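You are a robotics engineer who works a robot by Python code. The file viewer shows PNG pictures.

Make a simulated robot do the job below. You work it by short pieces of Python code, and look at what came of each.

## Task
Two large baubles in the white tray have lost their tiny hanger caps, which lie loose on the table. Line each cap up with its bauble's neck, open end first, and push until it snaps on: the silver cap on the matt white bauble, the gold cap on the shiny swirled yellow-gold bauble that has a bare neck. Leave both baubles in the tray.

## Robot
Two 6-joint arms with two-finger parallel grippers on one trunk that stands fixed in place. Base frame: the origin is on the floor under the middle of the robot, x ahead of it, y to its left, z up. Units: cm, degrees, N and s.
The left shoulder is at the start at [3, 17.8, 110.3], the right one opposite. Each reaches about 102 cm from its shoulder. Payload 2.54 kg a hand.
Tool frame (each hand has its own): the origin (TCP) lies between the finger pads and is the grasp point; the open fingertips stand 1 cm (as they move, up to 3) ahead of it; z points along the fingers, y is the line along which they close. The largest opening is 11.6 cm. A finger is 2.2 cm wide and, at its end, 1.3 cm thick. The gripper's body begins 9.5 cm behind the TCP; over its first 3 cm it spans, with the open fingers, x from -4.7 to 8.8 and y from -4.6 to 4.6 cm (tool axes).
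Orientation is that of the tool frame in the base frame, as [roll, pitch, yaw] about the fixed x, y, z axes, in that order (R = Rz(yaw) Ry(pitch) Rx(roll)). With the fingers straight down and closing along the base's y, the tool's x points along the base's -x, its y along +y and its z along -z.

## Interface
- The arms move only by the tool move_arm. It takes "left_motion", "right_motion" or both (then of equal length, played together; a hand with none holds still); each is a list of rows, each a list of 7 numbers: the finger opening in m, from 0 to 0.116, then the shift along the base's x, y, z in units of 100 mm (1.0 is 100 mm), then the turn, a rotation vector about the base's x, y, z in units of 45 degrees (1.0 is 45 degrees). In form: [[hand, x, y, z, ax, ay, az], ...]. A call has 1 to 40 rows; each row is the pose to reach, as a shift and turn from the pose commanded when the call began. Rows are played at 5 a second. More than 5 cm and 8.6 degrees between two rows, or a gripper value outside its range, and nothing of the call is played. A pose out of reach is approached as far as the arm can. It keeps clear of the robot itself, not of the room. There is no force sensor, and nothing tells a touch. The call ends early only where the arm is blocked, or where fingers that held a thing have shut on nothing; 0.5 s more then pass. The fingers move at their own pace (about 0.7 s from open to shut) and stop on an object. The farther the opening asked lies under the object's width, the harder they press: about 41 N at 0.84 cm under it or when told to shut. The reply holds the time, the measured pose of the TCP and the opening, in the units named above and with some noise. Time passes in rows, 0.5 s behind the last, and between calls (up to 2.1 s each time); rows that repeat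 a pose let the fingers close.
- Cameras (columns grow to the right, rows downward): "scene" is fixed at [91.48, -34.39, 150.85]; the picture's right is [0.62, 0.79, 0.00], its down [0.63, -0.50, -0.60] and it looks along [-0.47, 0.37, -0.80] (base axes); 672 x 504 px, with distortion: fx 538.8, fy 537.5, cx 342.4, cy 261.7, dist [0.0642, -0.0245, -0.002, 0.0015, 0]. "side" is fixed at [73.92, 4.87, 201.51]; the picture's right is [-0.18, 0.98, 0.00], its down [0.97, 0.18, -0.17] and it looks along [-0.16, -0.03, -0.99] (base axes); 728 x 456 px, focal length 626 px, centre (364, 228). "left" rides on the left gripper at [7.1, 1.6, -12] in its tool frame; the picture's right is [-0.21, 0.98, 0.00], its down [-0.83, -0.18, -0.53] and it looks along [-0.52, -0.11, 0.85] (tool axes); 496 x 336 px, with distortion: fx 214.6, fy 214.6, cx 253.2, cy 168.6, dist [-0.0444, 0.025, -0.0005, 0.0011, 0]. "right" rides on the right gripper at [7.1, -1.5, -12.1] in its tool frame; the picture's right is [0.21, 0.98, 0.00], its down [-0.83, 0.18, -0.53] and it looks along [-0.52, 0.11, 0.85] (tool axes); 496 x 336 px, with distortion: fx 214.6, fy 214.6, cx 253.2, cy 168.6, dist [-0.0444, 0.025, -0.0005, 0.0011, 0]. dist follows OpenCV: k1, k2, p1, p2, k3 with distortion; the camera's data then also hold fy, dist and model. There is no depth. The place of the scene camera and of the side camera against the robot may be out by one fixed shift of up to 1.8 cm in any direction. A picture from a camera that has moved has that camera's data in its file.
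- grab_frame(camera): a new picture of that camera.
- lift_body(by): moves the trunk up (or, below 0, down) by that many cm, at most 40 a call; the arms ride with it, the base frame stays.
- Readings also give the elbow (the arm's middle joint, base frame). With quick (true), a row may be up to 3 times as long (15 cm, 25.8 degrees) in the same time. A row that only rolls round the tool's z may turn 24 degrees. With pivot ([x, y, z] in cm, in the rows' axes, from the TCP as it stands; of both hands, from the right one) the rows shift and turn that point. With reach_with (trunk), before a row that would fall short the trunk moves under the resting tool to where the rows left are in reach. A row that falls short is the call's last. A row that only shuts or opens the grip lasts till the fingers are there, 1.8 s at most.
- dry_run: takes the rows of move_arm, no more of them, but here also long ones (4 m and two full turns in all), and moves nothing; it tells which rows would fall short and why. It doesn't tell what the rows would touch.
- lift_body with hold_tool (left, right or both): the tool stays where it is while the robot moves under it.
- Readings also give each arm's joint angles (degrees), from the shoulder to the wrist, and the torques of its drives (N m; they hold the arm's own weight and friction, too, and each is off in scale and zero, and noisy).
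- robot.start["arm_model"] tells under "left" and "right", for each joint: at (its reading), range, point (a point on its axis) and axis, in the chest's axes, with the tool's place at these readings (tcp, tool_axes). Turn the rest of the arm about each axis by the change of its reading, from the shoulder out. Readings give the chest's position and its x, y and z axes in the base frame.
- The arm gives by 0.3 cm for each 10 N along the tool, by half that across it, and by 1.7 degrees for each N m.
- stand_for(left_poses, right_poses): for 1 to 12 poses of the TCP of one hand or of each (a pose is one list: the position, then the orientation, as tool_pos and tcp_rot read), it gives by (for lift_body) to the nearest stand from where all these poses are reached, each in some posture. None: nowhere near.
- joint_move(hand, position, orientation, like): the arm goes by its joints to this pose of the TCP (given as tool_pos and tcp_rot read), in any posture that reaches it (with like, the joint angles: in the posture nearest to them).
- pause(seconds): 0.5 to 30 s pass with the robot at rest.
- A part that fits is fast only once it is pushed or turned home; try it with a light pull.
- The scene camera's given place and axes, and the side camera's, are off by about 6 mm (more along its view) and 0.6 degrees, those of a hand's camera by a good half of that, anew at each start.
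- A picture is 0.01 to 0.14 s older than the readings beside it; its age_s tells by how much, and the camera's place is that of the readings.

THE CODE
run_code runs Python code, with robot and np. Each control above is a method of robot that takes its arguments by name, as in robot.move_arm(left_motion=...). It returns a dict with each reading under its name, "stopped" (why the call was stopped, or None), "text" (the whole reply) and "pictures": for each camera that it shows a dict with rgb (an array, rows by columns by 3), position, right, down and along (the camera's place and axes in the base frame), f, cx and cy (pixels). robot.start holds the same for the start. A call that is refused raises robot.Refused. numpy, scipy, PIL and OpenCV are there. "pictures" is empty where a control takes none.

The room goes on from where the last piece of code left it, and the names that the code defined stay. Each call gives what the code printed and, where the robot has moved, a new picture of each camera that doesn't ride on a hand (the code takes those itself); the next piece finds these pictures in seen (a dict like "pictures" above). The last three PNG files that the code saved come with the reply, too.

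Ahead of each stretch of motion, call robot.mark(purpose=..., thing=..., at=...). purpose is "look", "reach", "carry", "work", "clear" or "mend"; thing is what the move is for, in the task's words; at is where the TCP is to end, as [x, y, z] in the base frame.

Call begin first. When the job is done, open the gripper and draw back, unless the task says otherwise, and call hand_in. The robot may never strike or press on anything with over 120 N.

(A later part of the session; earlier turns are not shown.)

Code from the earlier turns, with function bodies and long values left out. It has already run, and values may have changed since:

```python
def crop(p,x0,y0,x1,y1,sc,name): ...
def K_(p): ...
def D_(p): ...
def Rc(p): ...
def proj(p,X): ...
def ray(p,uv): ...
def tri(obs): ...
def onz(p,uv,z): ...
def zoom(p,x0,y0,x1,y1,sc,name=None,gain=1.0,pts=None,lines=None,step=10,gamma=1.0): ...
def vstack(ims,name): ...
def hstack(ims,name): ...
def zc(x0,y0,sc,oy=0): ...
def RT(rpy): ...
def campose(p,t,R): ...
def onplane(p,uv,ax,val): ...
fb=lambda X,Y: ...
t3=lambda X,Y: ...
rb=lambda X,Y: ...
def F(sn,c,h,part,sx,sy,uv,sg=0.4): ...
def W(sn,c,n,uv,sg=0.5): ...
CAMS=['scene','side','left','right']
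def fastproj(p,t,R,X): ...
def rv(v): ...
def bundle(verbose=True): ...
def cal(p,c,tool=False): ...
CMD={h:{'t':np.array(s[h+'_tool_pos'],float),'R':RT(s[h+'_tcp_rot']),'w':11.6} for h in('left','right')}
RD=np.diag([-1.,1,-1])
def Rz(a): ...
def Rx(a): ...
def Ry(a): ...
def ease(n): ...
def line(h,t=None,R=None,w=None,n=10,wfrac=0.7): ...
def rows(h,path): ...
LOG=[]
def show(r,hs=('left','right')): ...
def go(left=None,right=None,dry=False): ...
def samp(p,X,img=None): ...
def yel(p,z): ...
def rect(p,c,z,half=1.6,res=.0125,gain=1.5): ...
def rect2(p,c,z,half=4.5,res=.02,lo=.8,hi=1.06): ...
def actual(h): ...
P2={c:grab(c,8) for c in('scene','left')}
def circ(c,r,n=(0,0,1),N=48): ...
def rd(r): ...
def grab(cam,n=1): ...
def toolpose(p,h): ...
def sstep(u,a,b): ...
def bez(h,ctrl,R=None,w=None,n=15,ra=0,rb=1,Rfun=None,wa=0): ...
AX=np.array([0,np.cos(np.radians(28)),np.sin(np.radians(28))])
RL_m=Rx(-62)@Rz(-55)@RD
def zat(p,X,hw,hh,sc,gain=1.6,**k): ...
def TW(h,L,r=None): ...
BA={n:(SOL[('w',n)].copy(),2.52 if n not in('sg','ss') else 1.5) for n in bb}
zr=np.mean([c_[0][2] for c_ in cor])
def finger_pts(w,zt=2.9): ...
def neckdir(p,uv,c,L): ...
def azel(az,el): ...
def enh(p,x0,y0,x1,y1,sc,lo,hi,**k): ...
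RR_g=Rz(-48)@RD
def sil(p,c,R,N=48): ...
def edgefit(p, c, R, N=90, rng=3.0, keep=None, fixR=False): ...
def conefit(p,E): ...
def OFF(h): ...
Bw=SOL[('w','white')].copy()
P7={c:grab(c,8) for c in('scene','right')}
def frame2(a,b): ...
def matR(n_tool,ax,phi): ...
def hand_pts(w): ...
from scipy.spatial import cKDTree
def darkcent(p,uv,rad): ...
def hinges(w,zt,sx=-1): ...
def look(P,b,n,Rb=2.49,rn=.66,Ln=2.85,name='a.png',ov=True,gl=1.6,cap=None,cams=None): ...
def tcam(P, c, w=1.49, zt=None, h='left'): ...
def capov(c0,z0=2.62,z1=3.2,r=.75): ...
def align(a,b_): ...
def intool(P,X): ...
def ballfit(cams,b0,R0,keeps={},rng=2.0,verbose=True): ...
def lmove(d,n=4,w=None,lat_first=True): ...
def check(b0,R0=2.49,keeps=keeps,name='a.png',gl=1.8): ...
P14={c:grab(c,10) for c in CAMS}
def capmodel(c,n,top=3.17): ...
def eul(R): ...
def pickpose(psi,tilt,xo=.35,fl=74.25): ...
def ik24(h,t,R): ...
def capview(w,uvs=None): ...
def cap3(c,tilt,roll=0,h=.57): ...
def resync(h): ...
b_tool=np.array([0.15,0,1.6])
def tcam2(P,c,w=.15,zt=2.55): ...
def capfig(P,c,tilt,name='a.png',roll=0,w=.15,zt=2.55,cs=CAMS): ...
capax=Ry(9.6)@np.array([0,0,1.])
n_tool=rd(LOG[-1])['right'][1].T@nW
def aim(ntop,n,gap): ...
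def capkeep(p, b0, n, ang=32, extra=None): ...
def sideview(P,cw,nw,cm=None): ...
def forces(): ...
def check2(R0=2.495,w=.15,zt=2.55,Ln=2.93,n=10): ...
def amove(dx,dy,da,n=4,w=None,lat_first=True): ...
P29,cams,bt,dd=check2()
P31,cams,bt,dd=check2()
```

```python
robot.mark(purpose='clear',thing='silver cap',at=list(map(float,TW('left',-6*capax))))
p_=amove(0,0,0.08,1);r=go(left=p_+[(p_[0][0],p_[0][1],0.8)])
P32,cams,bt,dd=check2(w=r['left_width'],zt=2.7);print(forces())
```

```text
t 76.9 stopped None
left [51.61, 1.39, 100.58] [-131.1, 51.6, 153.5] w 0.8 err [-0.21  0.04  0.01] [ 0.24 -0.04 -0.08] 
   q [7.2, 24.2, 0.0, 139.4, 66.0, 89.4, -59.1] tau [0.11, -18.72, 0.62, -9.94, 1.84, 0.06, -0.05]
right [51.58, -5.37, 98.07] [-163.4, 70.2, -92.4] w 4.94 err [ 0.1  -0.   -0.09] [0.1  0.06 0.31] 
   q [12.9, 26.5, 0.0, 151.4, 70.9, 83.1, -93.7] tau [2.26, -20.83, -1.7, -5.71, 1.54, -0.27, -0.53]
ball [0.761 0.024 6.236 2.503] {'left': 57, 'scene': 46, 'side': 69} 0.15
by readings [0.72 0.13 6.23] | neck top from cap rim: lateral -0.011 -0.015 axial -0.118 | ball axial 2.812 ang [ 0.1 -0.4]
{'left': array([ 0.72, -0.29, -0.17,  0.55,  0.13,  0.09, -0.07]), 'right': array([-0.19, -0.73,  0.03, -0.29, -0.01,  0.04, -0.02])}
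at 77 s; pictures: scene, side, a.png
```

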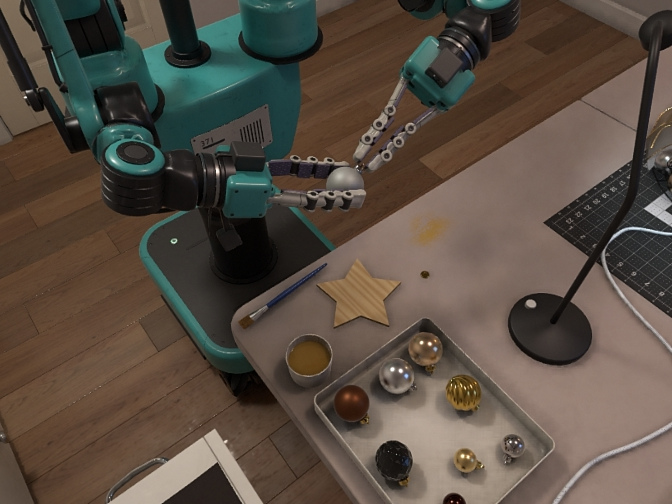

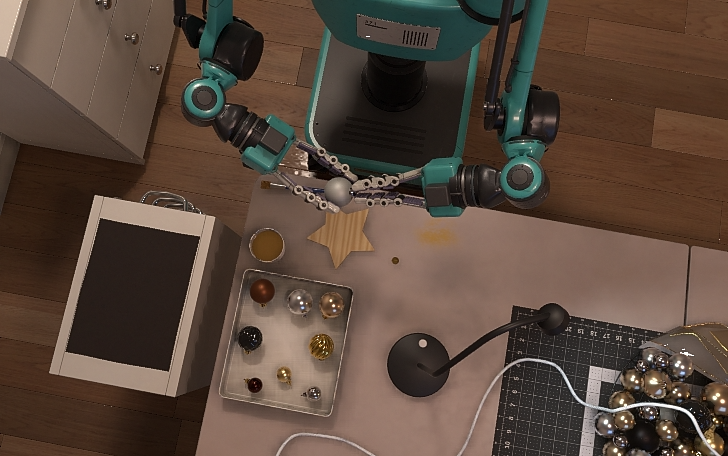

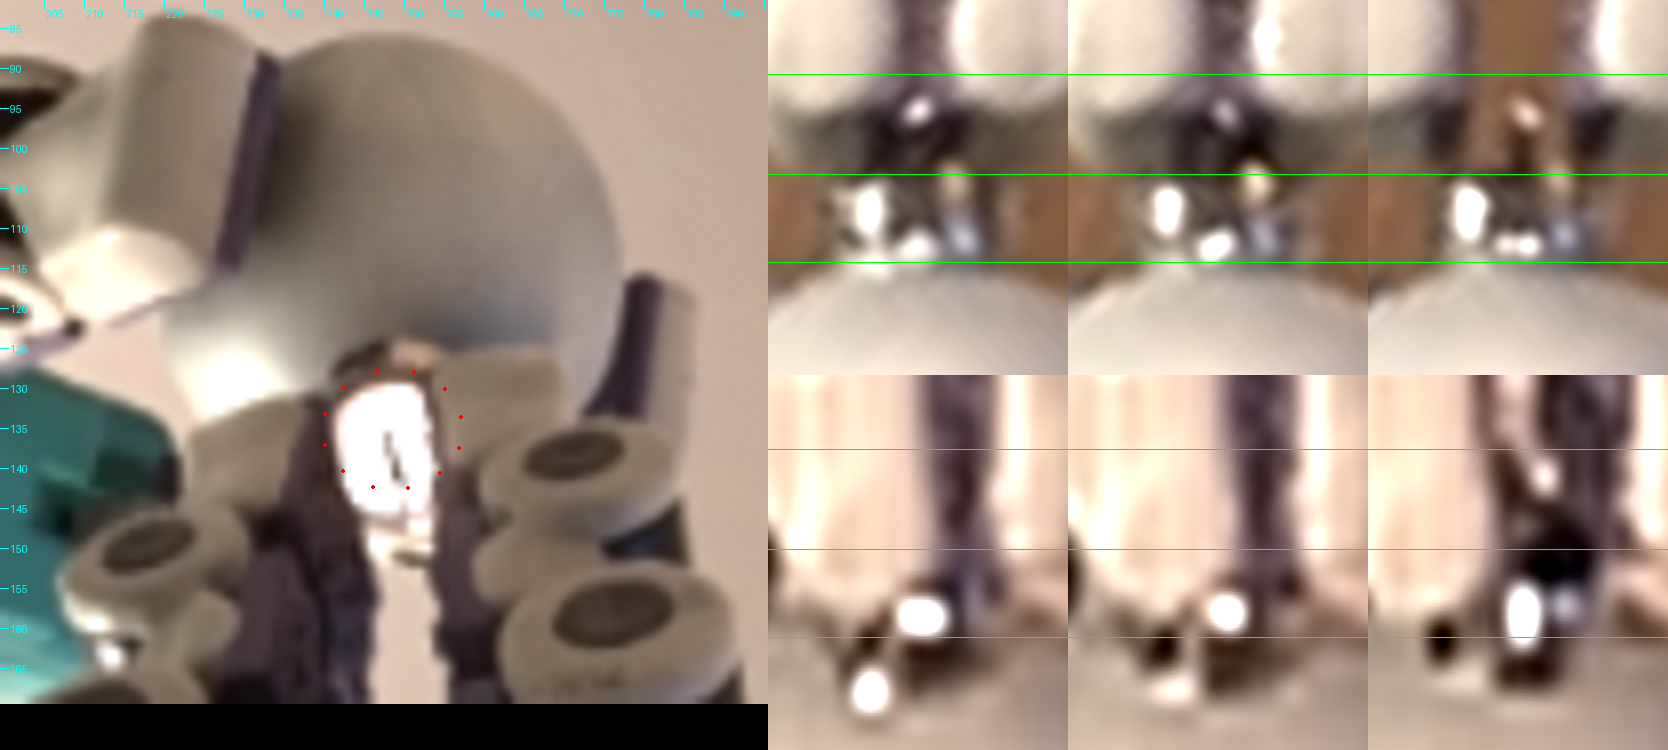

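```python
p_=amove(0,0,-6,6);p_=[(t,R,0.8 if i<2 else 2.5) for i,(t,R,w) in enumerate(p_)]
r=go(left=p_)
def freeview(P,R0=2.495):
    cm={c:cal(P[c],c) for c in('scene','side')};t,R=P['right']['rd']['right'];b0=t+R@b_tool;n_=R@n_tool
    kp={'scene':capkeep(cm['scene'],b0,n_,25,lambda q:q[1]<1),'side':capkeep(cm['side'],b0,n_,30,lambda q:not(q[0]<0 and q[1]>8))}
    return sideview(P,ballfit(cm,b0,R0,kp),n_,cm)
P33={c:grab(c,12) for c in CAMS}
hstack([freeview(P) for P in(P14,P29,P31,P32,P33)],'a.png')
```

```text
t 78.5 stopped None
left [51.51, 6.38, 103.77] [-131.0, 51.6, 153.5] w 2.47 err [-0.13 -0.04  0.01] [ 0.18 -0.01 -0.16] 
   q [13.4, 21.1, 0.0, 133.3, 65.8, 95.0, -61.5] tau [0.33, -18.53, 0.77, -11.21, 1.82, 0.22, -0.06]
right [51.58, -5.35, 98.07] [-163.3, 70.2, -92.3] w 4.94 err [ 0.1   0.02 -0.09] [0.1  0.02 0.31] 
   q [12.8, 26.5, 0.0, 151.4, 71.0, 83.1, -93.7] tau [2.41, -20.88, -1.71, -5.59, 1.52, -0.33, -0.5]
ball [51.898 -3.355 98.     2.508] {'scene': 45, 'side': 81} 0.07
ball [52.033 -3.999 97.415  2.511] {'scene': 45, 'side': 81} 0.09
ball [52.047 -3.932 97.504  2.514] {'scene': 43, 'side': 81} 0.11
ball [52.081 -3.972 97.441  2.516] {'scene': 46, 'side': 79} 0.09
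ball [52.07  -3.949 97.437  2.514] {'scene': 46, 'side': 81} 0.1
at 79 s; pictures: scene, side, a.png
```

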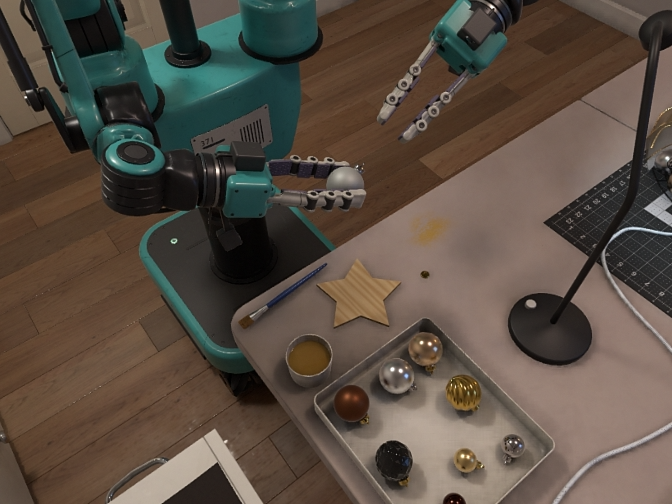

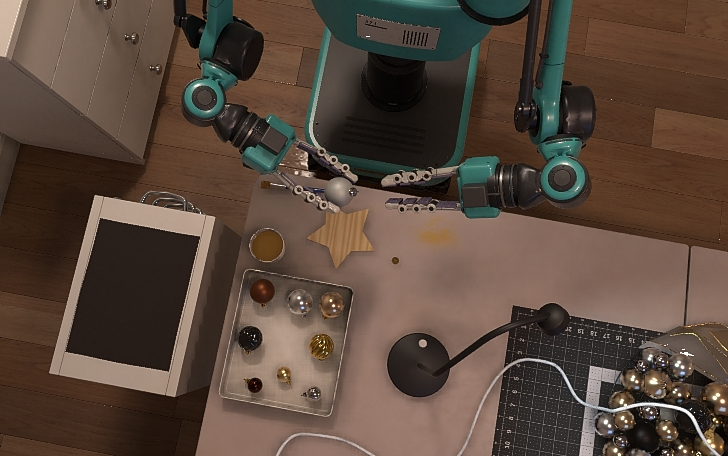

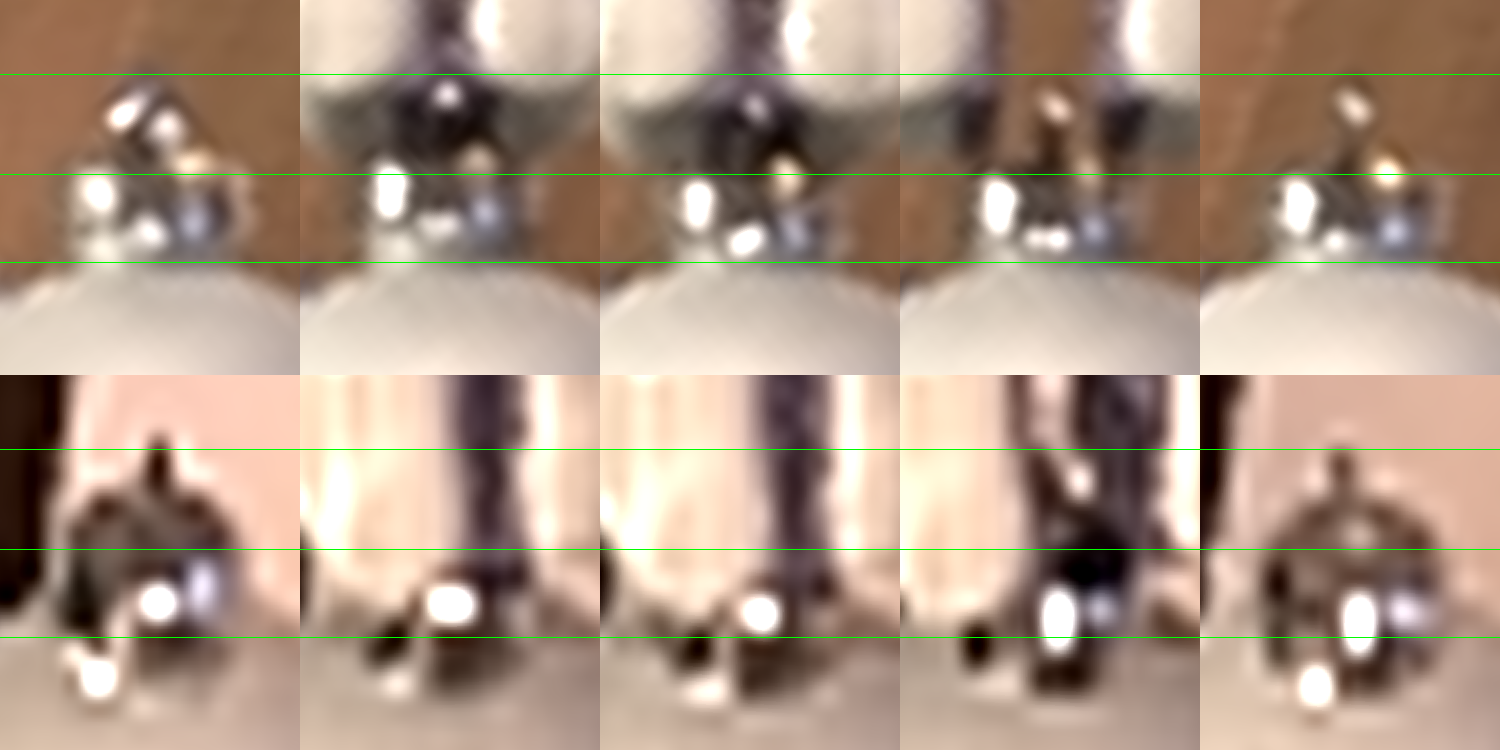

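```python
RR_p=RR_g@Ry(-9);print('neck at place',RR_p@n_tool)
p=cal(P33['right'],'right',True);uv,al,e=conefit(p,edgefit(p,b_tool,2.49));bn=p['position']+ray(p,uv)*2.495/np.sin(al);print(bn)
t7,R7=P7['right']['rd']['right'];Bw_r=t7+R7@[0.075,0.005,1.588];print(Bw_r)
tp=Bw_r+[0,-.15,0]-RR_p@bn
c=CMD['right']
pth=bez('right',[c['t']+[6,-12,0],tp+[0,0,19],tp+[0,0,2.5]],RR_p,n=27,rb=.85)
Lp=cKDTree(TW('left',hand_pts(2.6)))
print(min(Lp.query(t+hand_pts(5)@R.T)[0].min() for t,R,w in pth),min(np.linalg.norm(t+finger_pts(6)@R.T-c_,axis=1).min()-r_ for n_,(c_,r_) in BA.items() if n_!='white' for t,R,w in pth+[(tp,RR_p,0)]))
d=go(right=pth,dry=True)
assert 'every row' in d['text']
robot.mark(purpose='carry',thing='matt white bauble',at=list(map(float,tp)))
r=go(right=pth)
P34={c:grab(c,6) for c in('scene','right')}
pc=cal(P34['scene'],'scene')
zat(pc,Bw,60,50,9).save('b.png')
```

```text
neck at place [ 0.7614278  -0.48105202 -0.4345304 ]
[0.18798032 0.01868182 1.51254489]
[ 77.4413593  -10.26660241  76.86186374]
right max step 1.89 7.18
6.85662598056947 1.2496908211458475
every row is in reach
t 84.5 stopped None
left [51.51, 6.42, 103.77] [-130.9, 51.6, 153.6] w 2.47 err [-0.13 -0.    0.01] [ 0.13  0.02 -0.14] 
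   q [13.4, 21.0, 0.0, 133.3, 65.9, 95.1, -61.6] tau [-0.13, -18.32, 0.68, -10.85, 1.74, 0.11, 0.0]
right [77.47, -10.5, 80.7] [-180.0, 9.1, 132.2] w 4.94 err [ 0.08 -0.11 -0.19] [-0.07 -0.07  0.2 ] 
   q [-8.2, 65.5, 0.0, 112.9, -7.6, 84.7, 56.5] tau [2.62, -38.03, -1.69, -8.83, 0.09, -0.3, -0.51]
at 84 s; pictures: scene, side, b.png
```

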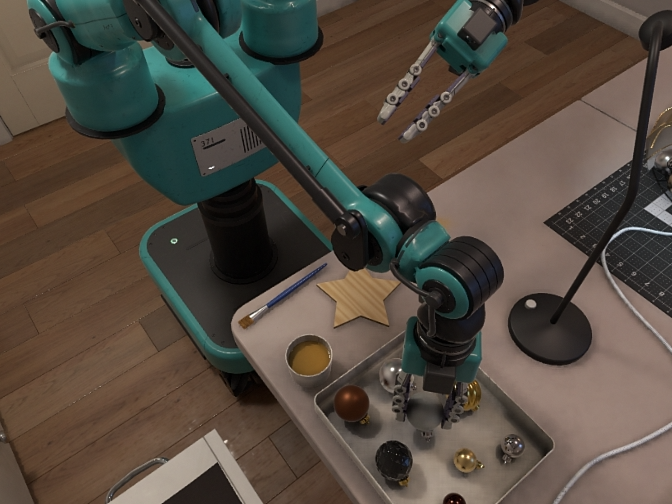

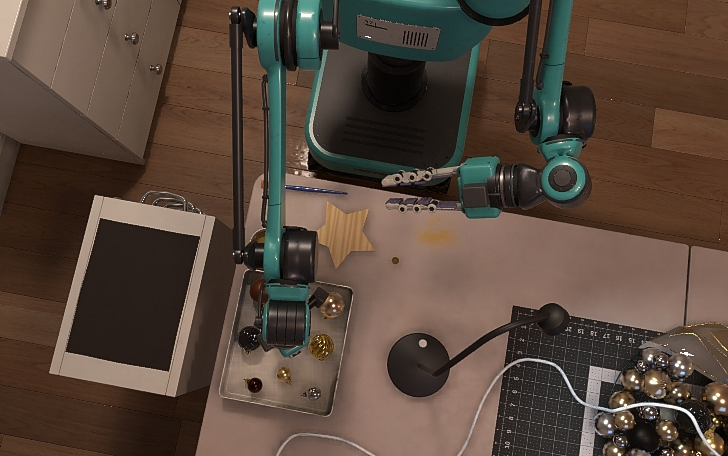

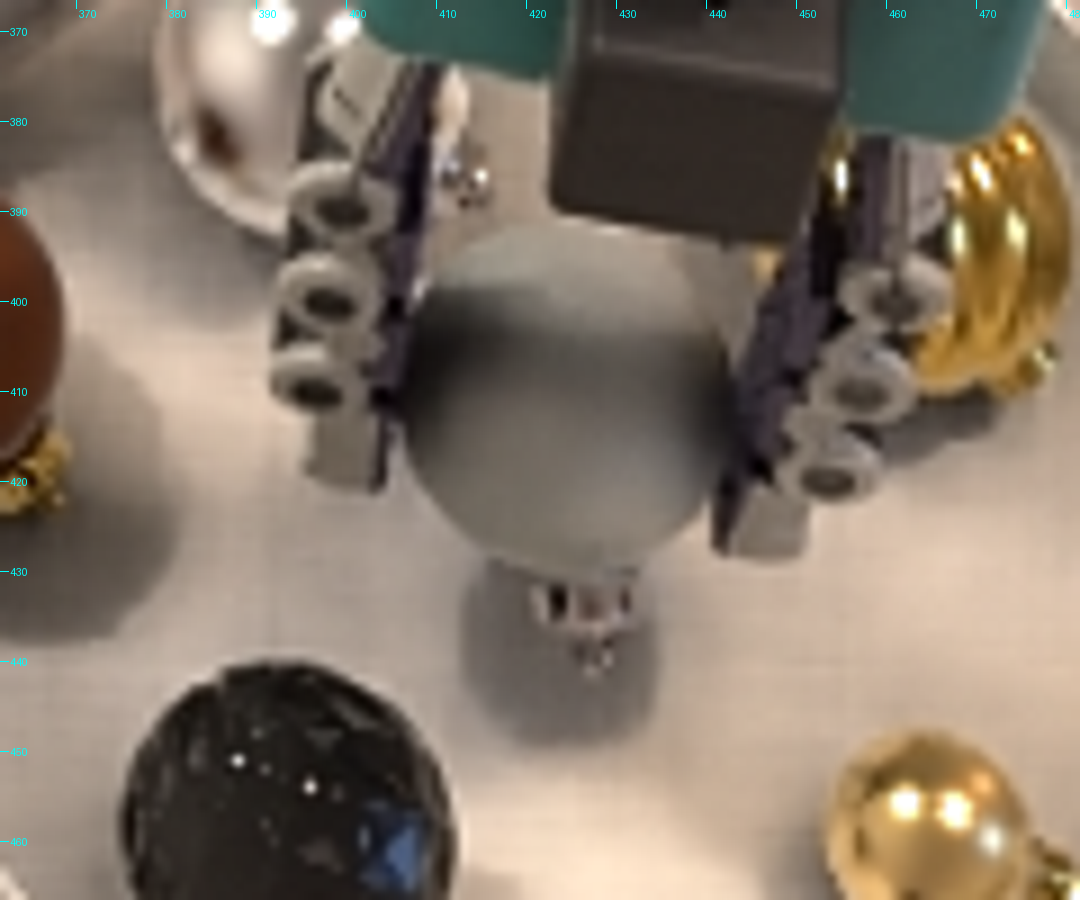

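```python
c=CMD['right']
r=go(right=line('right',c['t']+[0,0,-(80.7-tp[2])-0.02],None,None,5))
c=CMD['right'];tu=c['t']+[-0.6,0.6,6.5]
robot.mark(purpose='clear',thing='matt white bauble',at=list(map(float,tu)))
r=go(right=[(c['t'],c['R'],5.8)])
assert r['right_width']>5.5
r=go(right=line('right',tu,None,5.8,6))
P35={c:grab(c,10) for c in CAMS}
pc=cal(P35['scene'],'scene')
zat(pc,Bw,60,50,9).save('b.png')
```

```text
t 86.1 stopped None
left [51.51, 6.42, 103.77] [-130.9, 51.6, 153.6] w 2.47 err [-0.13 -0.    0.01] [ 0.13  0.02 -0.14] 
   q [13.4, 21.0, 0.0, 133.3, 65.9, 95.1, -61.6] tau [-0.17, -18.31, 0.72, -10.76, 1.73, 0.12, -0.05]
right [77.53, -10.2, 78.59] [-180.0, 9.1, 132.2] w 4.94 err [0.14 0.19 0.04] [-0.07 -0.07  0.2 ] 
   q [-8.2, 67.6, 0.0, 115.1, -7.6, 84.7, 56.5] tau [2.07, -39.32, -1.6, -8.6, 0.07, -0.5, -0.43]
t 86.8 stopped None
left [51.51, 6.42, 103.77] [-130.9, 51.6, 153.6] w 2.47 err [-0.13 -0.    0.01] [ 0.13  0.02 -0.14] 
   q [13.4, 21.0, 0.0, 133.3, 65.9, 95.1, -61.6] tau [-0.05, -18.48, 0.71, -10.9, 1.75, 0.13, -0.05]
right [77.54, -10.22, 78.59] [-180.0, 9.1, 132.2] w 5.76 err [0.15 0.17 0.04] [-0.07 -0.07  0.2 ] 
   q [-8.2, 67.6, 0.0, 115.1, -7.6, 84.8, 56.5] tau [2.61, -38.27, -1.73, -8.64, 0.09, -0.43, -0.53]
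t 89.2 stopped None
left [51.51, 6.42, 103.77] [-130.9, 51.6, 153.6] w 2.47 err [-0.13 -0.    0.01] [ 0.13  0.02 -0.14] 
   q [13.4, 21.0, 0.0, 133.3, 65.9, 95.1, -61.6] tau [0.09, -18.47, 0.89, -10.82, 1.74, 0.1, -0.04]
right [76.77, -9.77, 84.97] [-180.0, 9.1, 132.2] w 5.76 err [-0.02  0.02 -0.08] [-0.07 -0.07  0.2 ] 
   q [-8.7, 60.9, 0.0, 109.7, -7.6, 84.8, 57.0] tau [2.69, -38.18, -1.86, -8.61, 0.11, -0.45, -0.54]
at 89 s; pictures: scene, side, b.png
```

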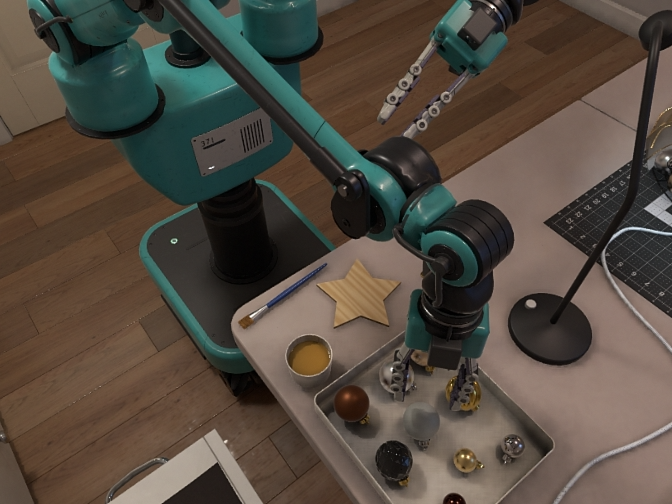

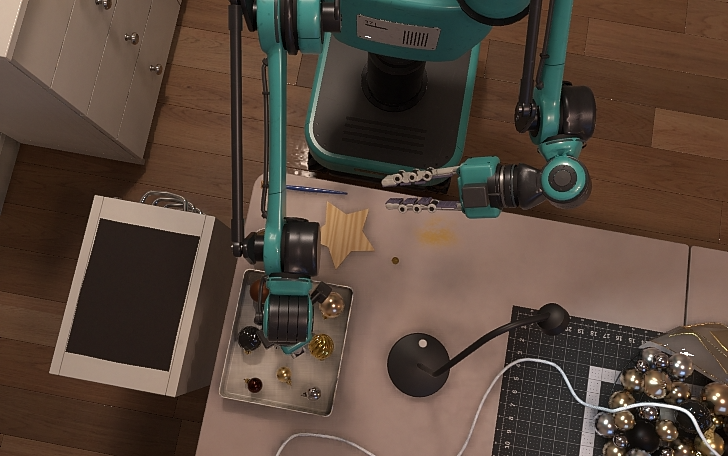

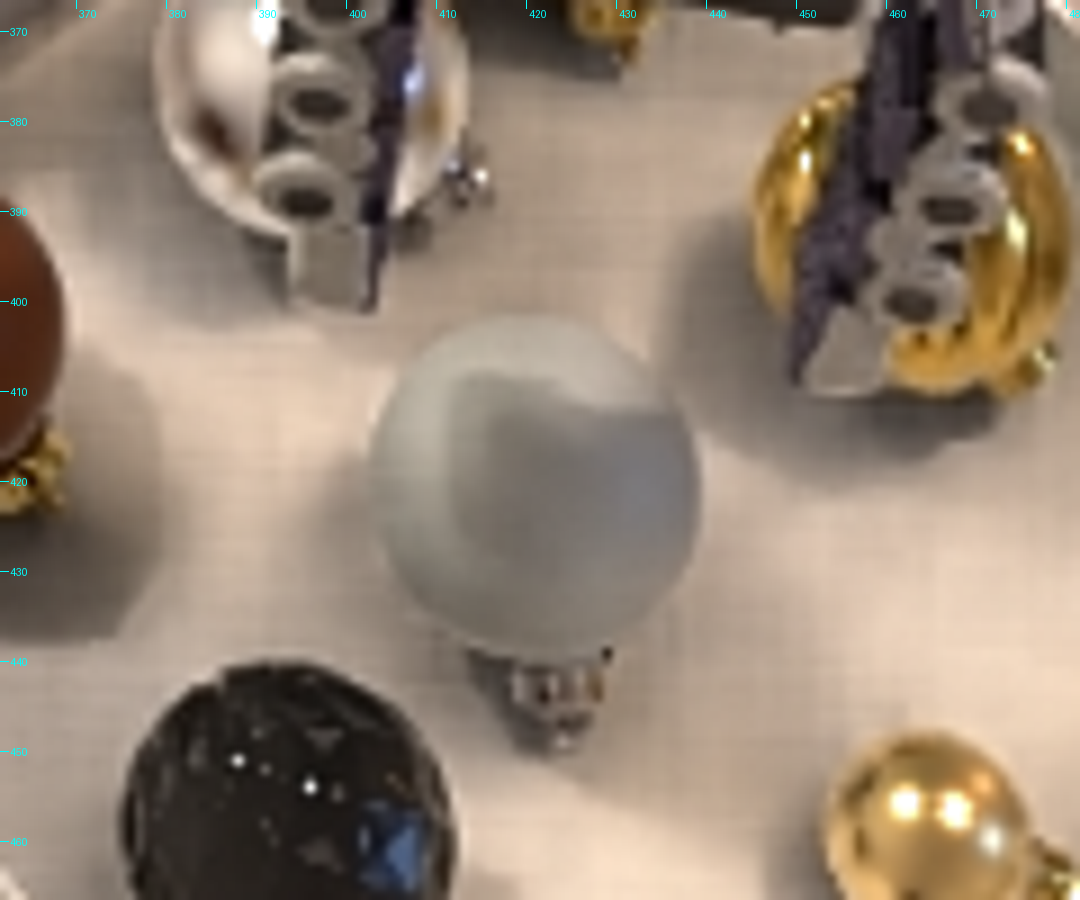

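```python
G0=np.array([58.97,7.96,74.0]);RLg=Rz(-80)@RD
tg=G0-RLg@[.25,0,3.1];th=tg+[0,0,3]-np.array([-.13,0,.05])
c=CMD['left']
pth=bez('left',[th+[-3,0,12],th],RLg,1.6,n=16,rb=.8)
Rp=cKDTree(np.concatenate([TW('right',hand_pts(5.8)),np.array([[x,-3,z] for x in range(54,68) for z in range(100,116)])]))
print(min(Rp.query(t+hand_pts(2)@R.T)[0].min() for t,R,w in pth),min(np.linalg.norm(a[0]+hand_pts(.2)@a[1].T-[67.9,29.3,114],axis=1).min() for a in pth))
d=go(left=pth,dry=True);assert 'every row' in d['text']
robot.mark(purpose='reach',thing='gold cap',at=list(map(float,tg)))
r=go(left=pth)
P36={c:grab(c,12) for c in CAMS}
pc=cal(P36['left'],'left')
a=zat(pc,G0,20,20,14,2.2,step=5,pts=proj(pc,circ(G0,.75,N=16)))
hstack([a,rect(pc,G0,74.1,half=1.12,res=.004,gain=3),rect(cal(P2['left'],'left'),G0,74.1,half=1.12,res=.004,gain=3)],'a.png')
```

```text
left max step 2.09 6.98
4.743406289340018 9.944941172981885
every row is in reach
t 92.8 stopped None
left [59.13, 7.77, 80.07] [-179.8, 0.0, 100.2] w 1.6 err [-0.01  0.06  0.02] [-0.04  0.2   0.2 ] 
   q [-10.2, 43.9, 0.0, 137.2, 0.1, 89.9, -69.6] tau [-0.35, -25.16, 0.72, -10.15, 0.17, -0.04, -0.02]
right [76.74, -9.82, 85.06] [-180.0, 9.1, 132.2] w 5.76 err [-0.05 -0.03  0.01] [-0.07 -0.07  0.2 ] 
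   q [-8.7, 60.7, 0.0, 109.7, -7.6, 84.8, 57.0] tau [2.36, -37.22, -1.82, -9.07, 0.05, -0.35, -0.5]
at 93 s; pictures: scene, side, a.png
```

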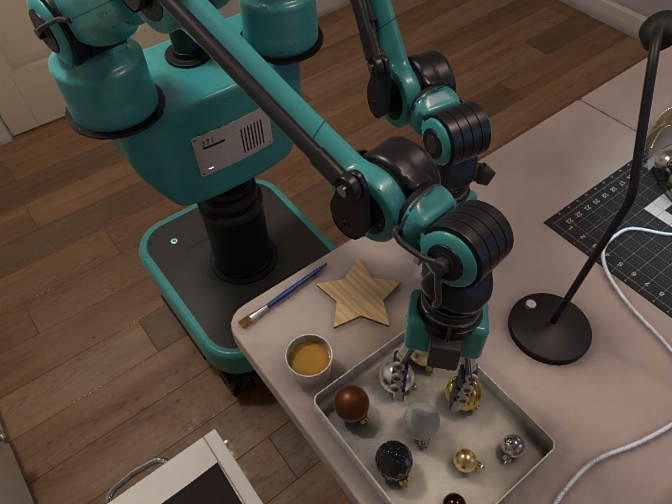

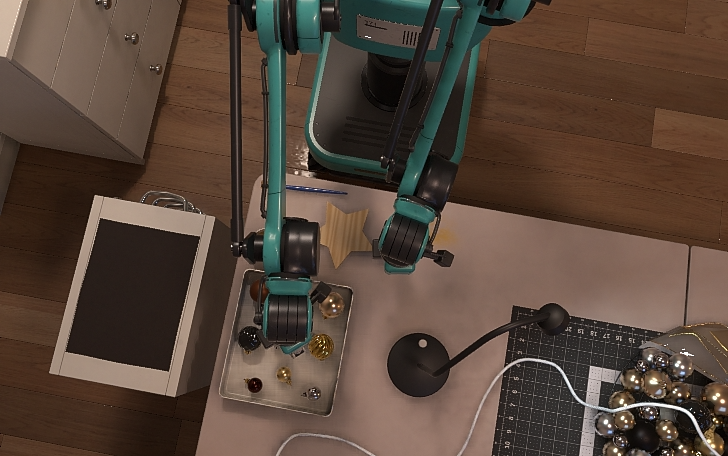

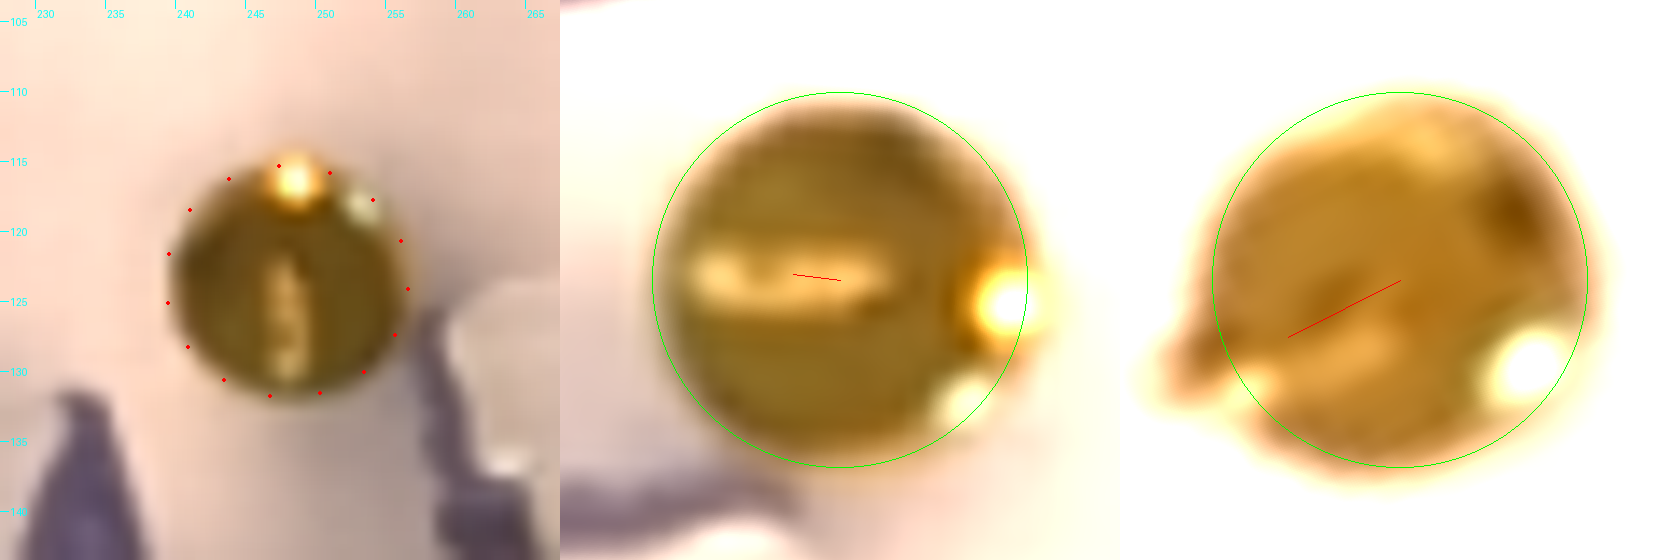

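```python
G1=onz(pc,np.array([248.1,123.6]),74.07);print(G1)
RLg=Rz(-88)@RD;tg=np.r_[G1[:2],77.14]-RLg@[.22,0,0]
r=go(left=line('left',tg-OFF('left'),RLg,1.3,5))
C1=G1
P37=capview(1.3);print(intool(P37,G1))
```

```text
[58.98190802  8.00084002 74.07      ]
t 94.3 stopped None
left [58.92, 7.75, 77.1] [-179.7, 0.0, 91.9] w 1.26 err [-0.08  0.03 -0.02] [-0.01  0.3  -0.1 ] 
   q [-10.3, 47.4, 0.0, 140.9, 0.1, 90.1, -77.7] tau [-0.61, -25.21, 0.74, -9.49, 0.19, 0.1, -0.09]
right [76.74, -9.82, 85.05] [-180.0, 9.1, 132.2] w 5.76 err [-0.05 -0.03 -0.  ] [-0.07 -0.07  0.2 ] 
   q [-8.7, 60.7, 0.0, 109.7, -7.6, 84.8, 57.0] tau [2.47, -37.41, -1.46, -8.93, 0.07, -0.43, -0.49]
edge [58.86960967  8.81891697 74.25003907]
[0.24864954 0.08605464 3.02959095]
at 94 s; pictures: scene, side, a.png
```

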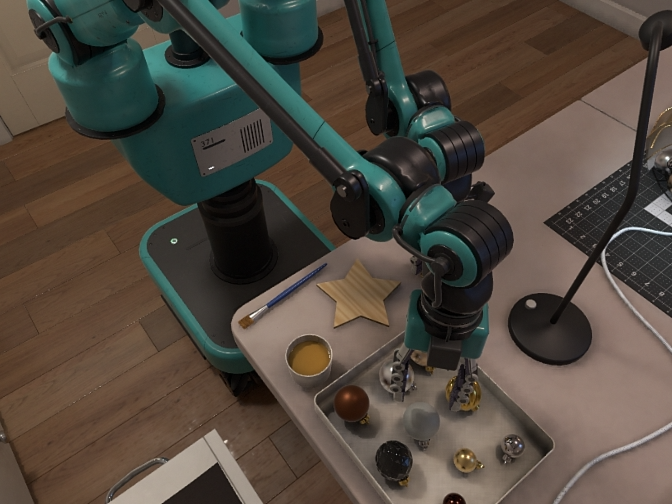

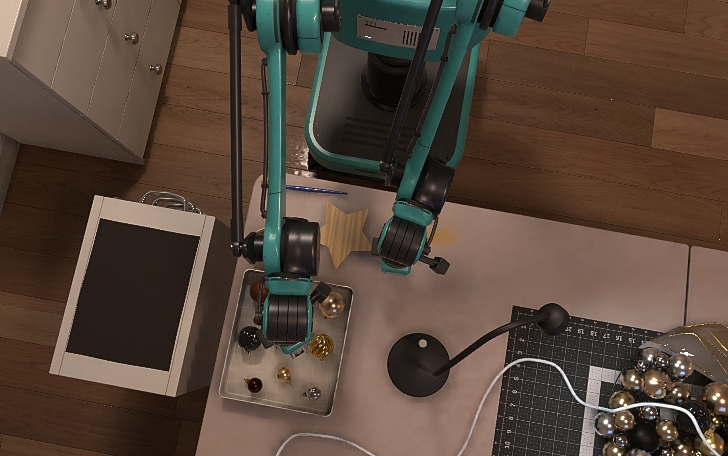

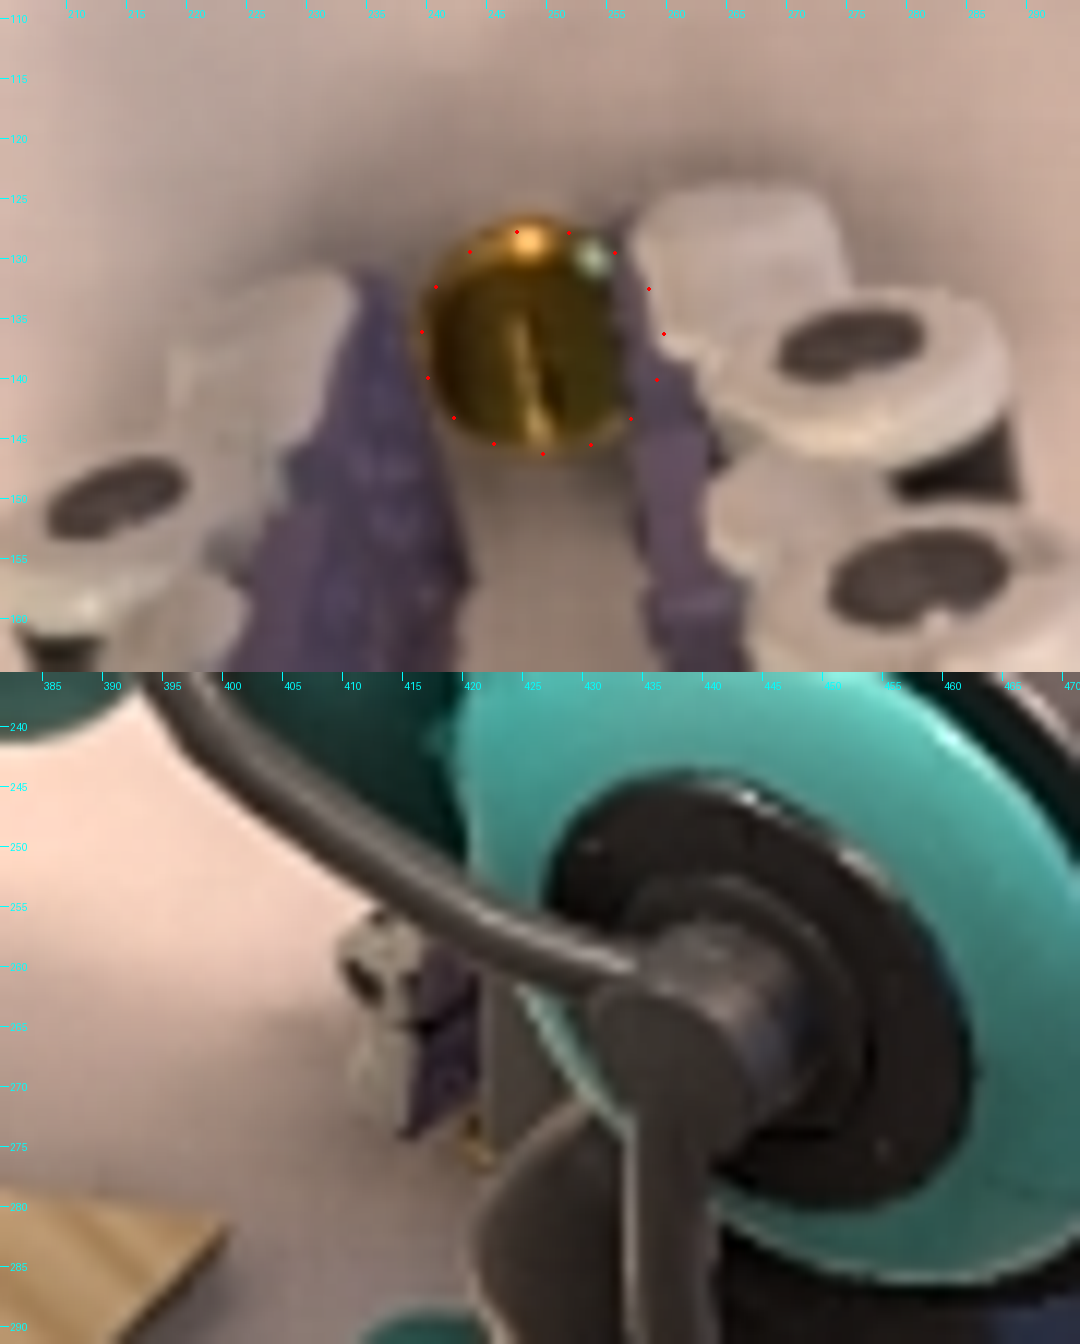

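```python
c=CMD['left']
r=go(left=[(c['t'],c['R'],0.7),(c['t']+[0,0,-.04],c['R'],0.0),(c['t']+[0,0,-.04],c['R'],0.0)])
P38={c_:grab(c_,6) for c_ in('left',)}
im0=zoom(P38['left'],205,110,295,170,10,None,1.8,step=5);im0.save('a.png')
if 0.08<r['left_width']<0.35:
    BM3=np.array([52,-4,97.]);tw=BM3+(2.9+8.5)*AX-RL_m@[.25,0,3.35];print(tw)
    c=CMD['left'];pth=bez('left',[c['t']+[0,0,12],tw],RL_m,n=16,ra=.15)
    print(min(Rp.query(t+hand_pts(2)@R.T)[0].min() for t,R,w in pth),min(np.linalg.norm(a[0]+hand_pts(.2)@a[1].T-[67.9,29.3,114],axis=1).min() for a in pth))
    d=go(left=pth,dry=True)
```

```text
t 95.6 stopped None
left [59.0, 7.64, 77.0] [-179.9, -0.3, 92.1] w 0.15 err [-0.   -0.08 -0.08] [0.3  0.11 0.1 ] 
   q [-10.4, 47.3, 0.0, 141.1, -0.3, 90.0, -77.5] tau [0.17, -26.09, 0.69, -10.11, 0.13, 0.07, -0.03]
right [76.74, -9.82, 85.05] [-180.0, 9.1, 132.2] w 5.76 err [-0.05 -0.03 -0.  ] [-0.07 -0.07  0.2 ] 
   q [-8.7, 60.8, 0.0, 109.7, -7.6, 84.8, 57.0] tau [2.37, -37.56, -1.69, -8.95, 0.07, -0.42, -0.5]
[ 52.14339411   8.92733485 104.10552263]
left max step 2.57 6.38
4.935826380735792 5.581040899182966
every row is in reach
at 96 s; pictures: scene, side, a.png
```

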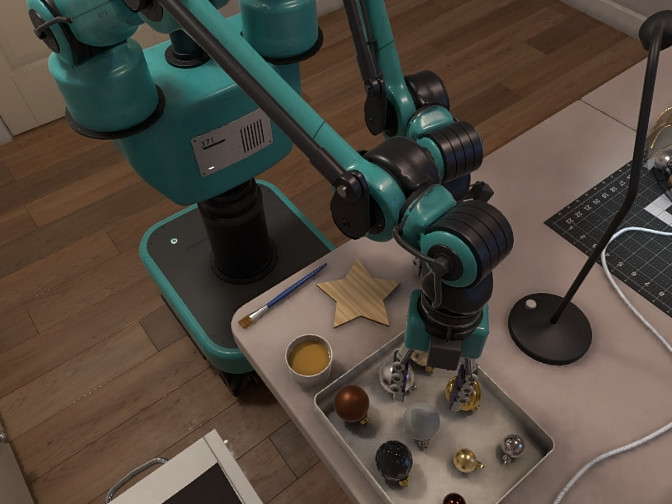

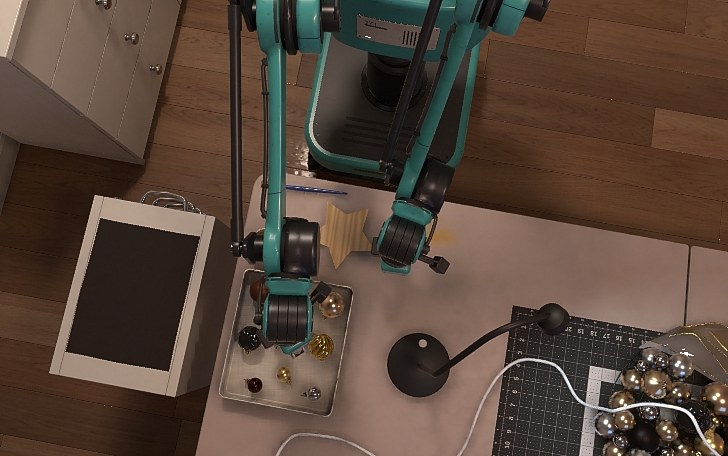

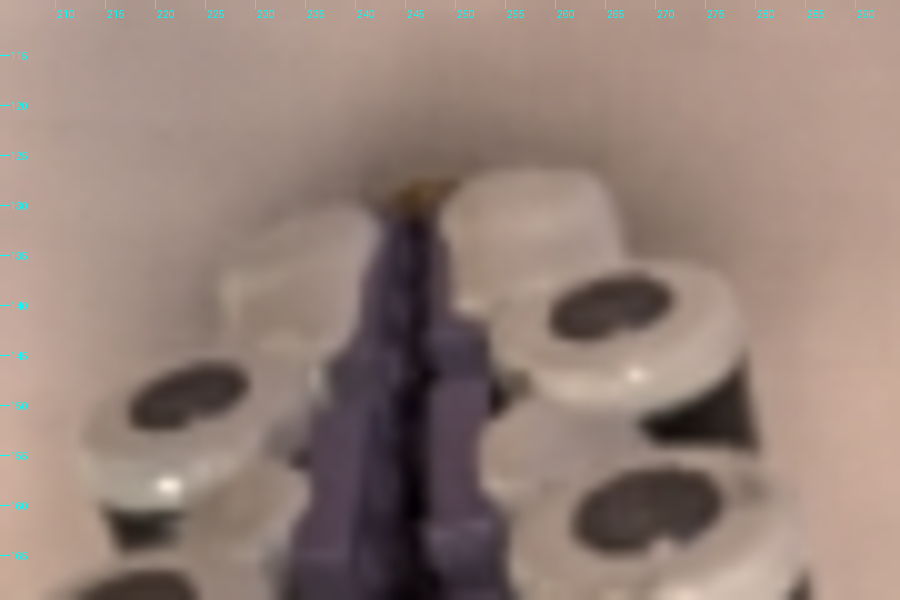

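```python
BM3=np.array([50.5,-4.5,97.]);tw=BM3+(2.9+8.5)*AX-RL_m@[.25,0,3.35];print(tw)
c=CMD['left'];pth=bez('left',[c['t']+[0,0,7],tw+[0,0,-13],tw],RL_m,n=17,ra=.2)
dl=min(np.linalg.norm(a[0]+hand_pts(.2)@a[1].T-[67.9,29.3,114],axis=1).min() for a in pth);print(dl);assert dl>8
d=go(left=pth,dry=True);assert 'every row' in d['text']
robot.mark(purpose='carry',thing='gold cap',at=list(map(float,tw)))
r=go(left=pth)
P39={c:grab(c,12) for c in CAMS}
capfig(P39,[.25,0,2.75],0,cs=('left','scene','side'))
# plan the gold bauble's grasp
cs={c:cal(P39[c],c) for c in('scene','right')}
cwn=ballfit(cs,Bw+[.3,-.5,0],2.49,rng=3.5);BA['white']=(cwn,2.5)
cs={'r':cal(P39['right'],'right'),'s':cal(P33['scene'],'scene'),'d':cal(P33['side'],'side')};csw=ballfit(cs,BA['swirl'][0],2.42,rng=3)
hstack([zat(p,csw,hw,hw,s_,1.4,step=5,pts=proj(p,sil(p,csw,2.45))) for p,hw,s_ in((cs['r'],42,6),(cs['s'],25,10),(cs['d'],25,10))],'b.png')
for psi in(35,40,45,50):
  for tilt in(0,4):
    R=Rz(psi)@RD@Ry(-tilt);t=csw-R@[0,0,1.7];X=t+finger_pts(5.7,2.75)@R.T
    cl={n_:(np.linalg.norm(X-c_,axis=1).min()-r_).round(2) for n_,(c_,r_) in BA.items() if n_!='swirl'}
    k=sorted(cl,key=cl.get)[:2];print(psi,tilt,[(q,float(cl[q])) for q in k],'ymax',X[X[:,2]<zr+.25,1].max().round(2),ik24('right',t,R))
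```

```text
[ 50.64339411   8.42733485 104.10552263]
left max step 2.63 6.38
8.265222555820275
every row is in reach
t 99.4 stopped None
left [50.53, 8.57, 104.1] [-132.9, 46.0, 146.2] w 0.15 err [-0.11  0.14 -0.01] [0.22 0.24 0.09] 
   q [14.6, 21.8, 0.0, 128.4, 61.0, 102.7, -62.0] tau [0.64, -19.65, 0.59, -10.97, 1.67, 0.28, 0.0]
right [76.75, -9.77, 85.05] [-180.0, 9.1, 132.2] w 5.76 err [-0.04  0.02 -0.  ] [-0.07 -0.07  0.2 ] 
   q [-8.7, 60.9, 0.0, 109.7, -7.6, 84.8, 57.0] tau [2.49, -38.22, -1.61, -9.01, 0.08, -0.4, -0.51]
ball [ 77.71  -10.864  76.863   2.489] {'scene': 120, 'right': 119} 0.2
ball [78.311 -3.33  76.809  2.412] {'r': 119, 's': 117, 'd': 109} 0.43
35 0 [('white', 1.4), ('rose', 2.95)] ymax 0.73 [ 79.1 102.5]
35 4 [('white', 1.32), ('rose', 2.89)] ymax 0.77 [ 73.8 108.4]
40 0 [('white', 1.79), ('rose', 2.56)] ymax 0.59 [ 79.1 102.5]
40 4 [('white', 1.71), ('rose', 2.49)] ymax 0.63 [ 74.  108.2]
45 0 [('white', 2.16), ('rose', 2.19)] ymax 0.42 [ 79.1 102.5]
45 4 [('rose', 2.1), ('white', 2.11)] ymax 0.47 [ 74.2 107.9]
50 0 [('rose', 1.84), ('white', 2.51)] ymax 0.22 [ 79.1 102.5]
50 4 [('rose', 1.75), ('white', 2.5)] ymax 0.27 [ 74.5 107.6]
at 99 s; pictures: scene, side, a.png, b.png
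```

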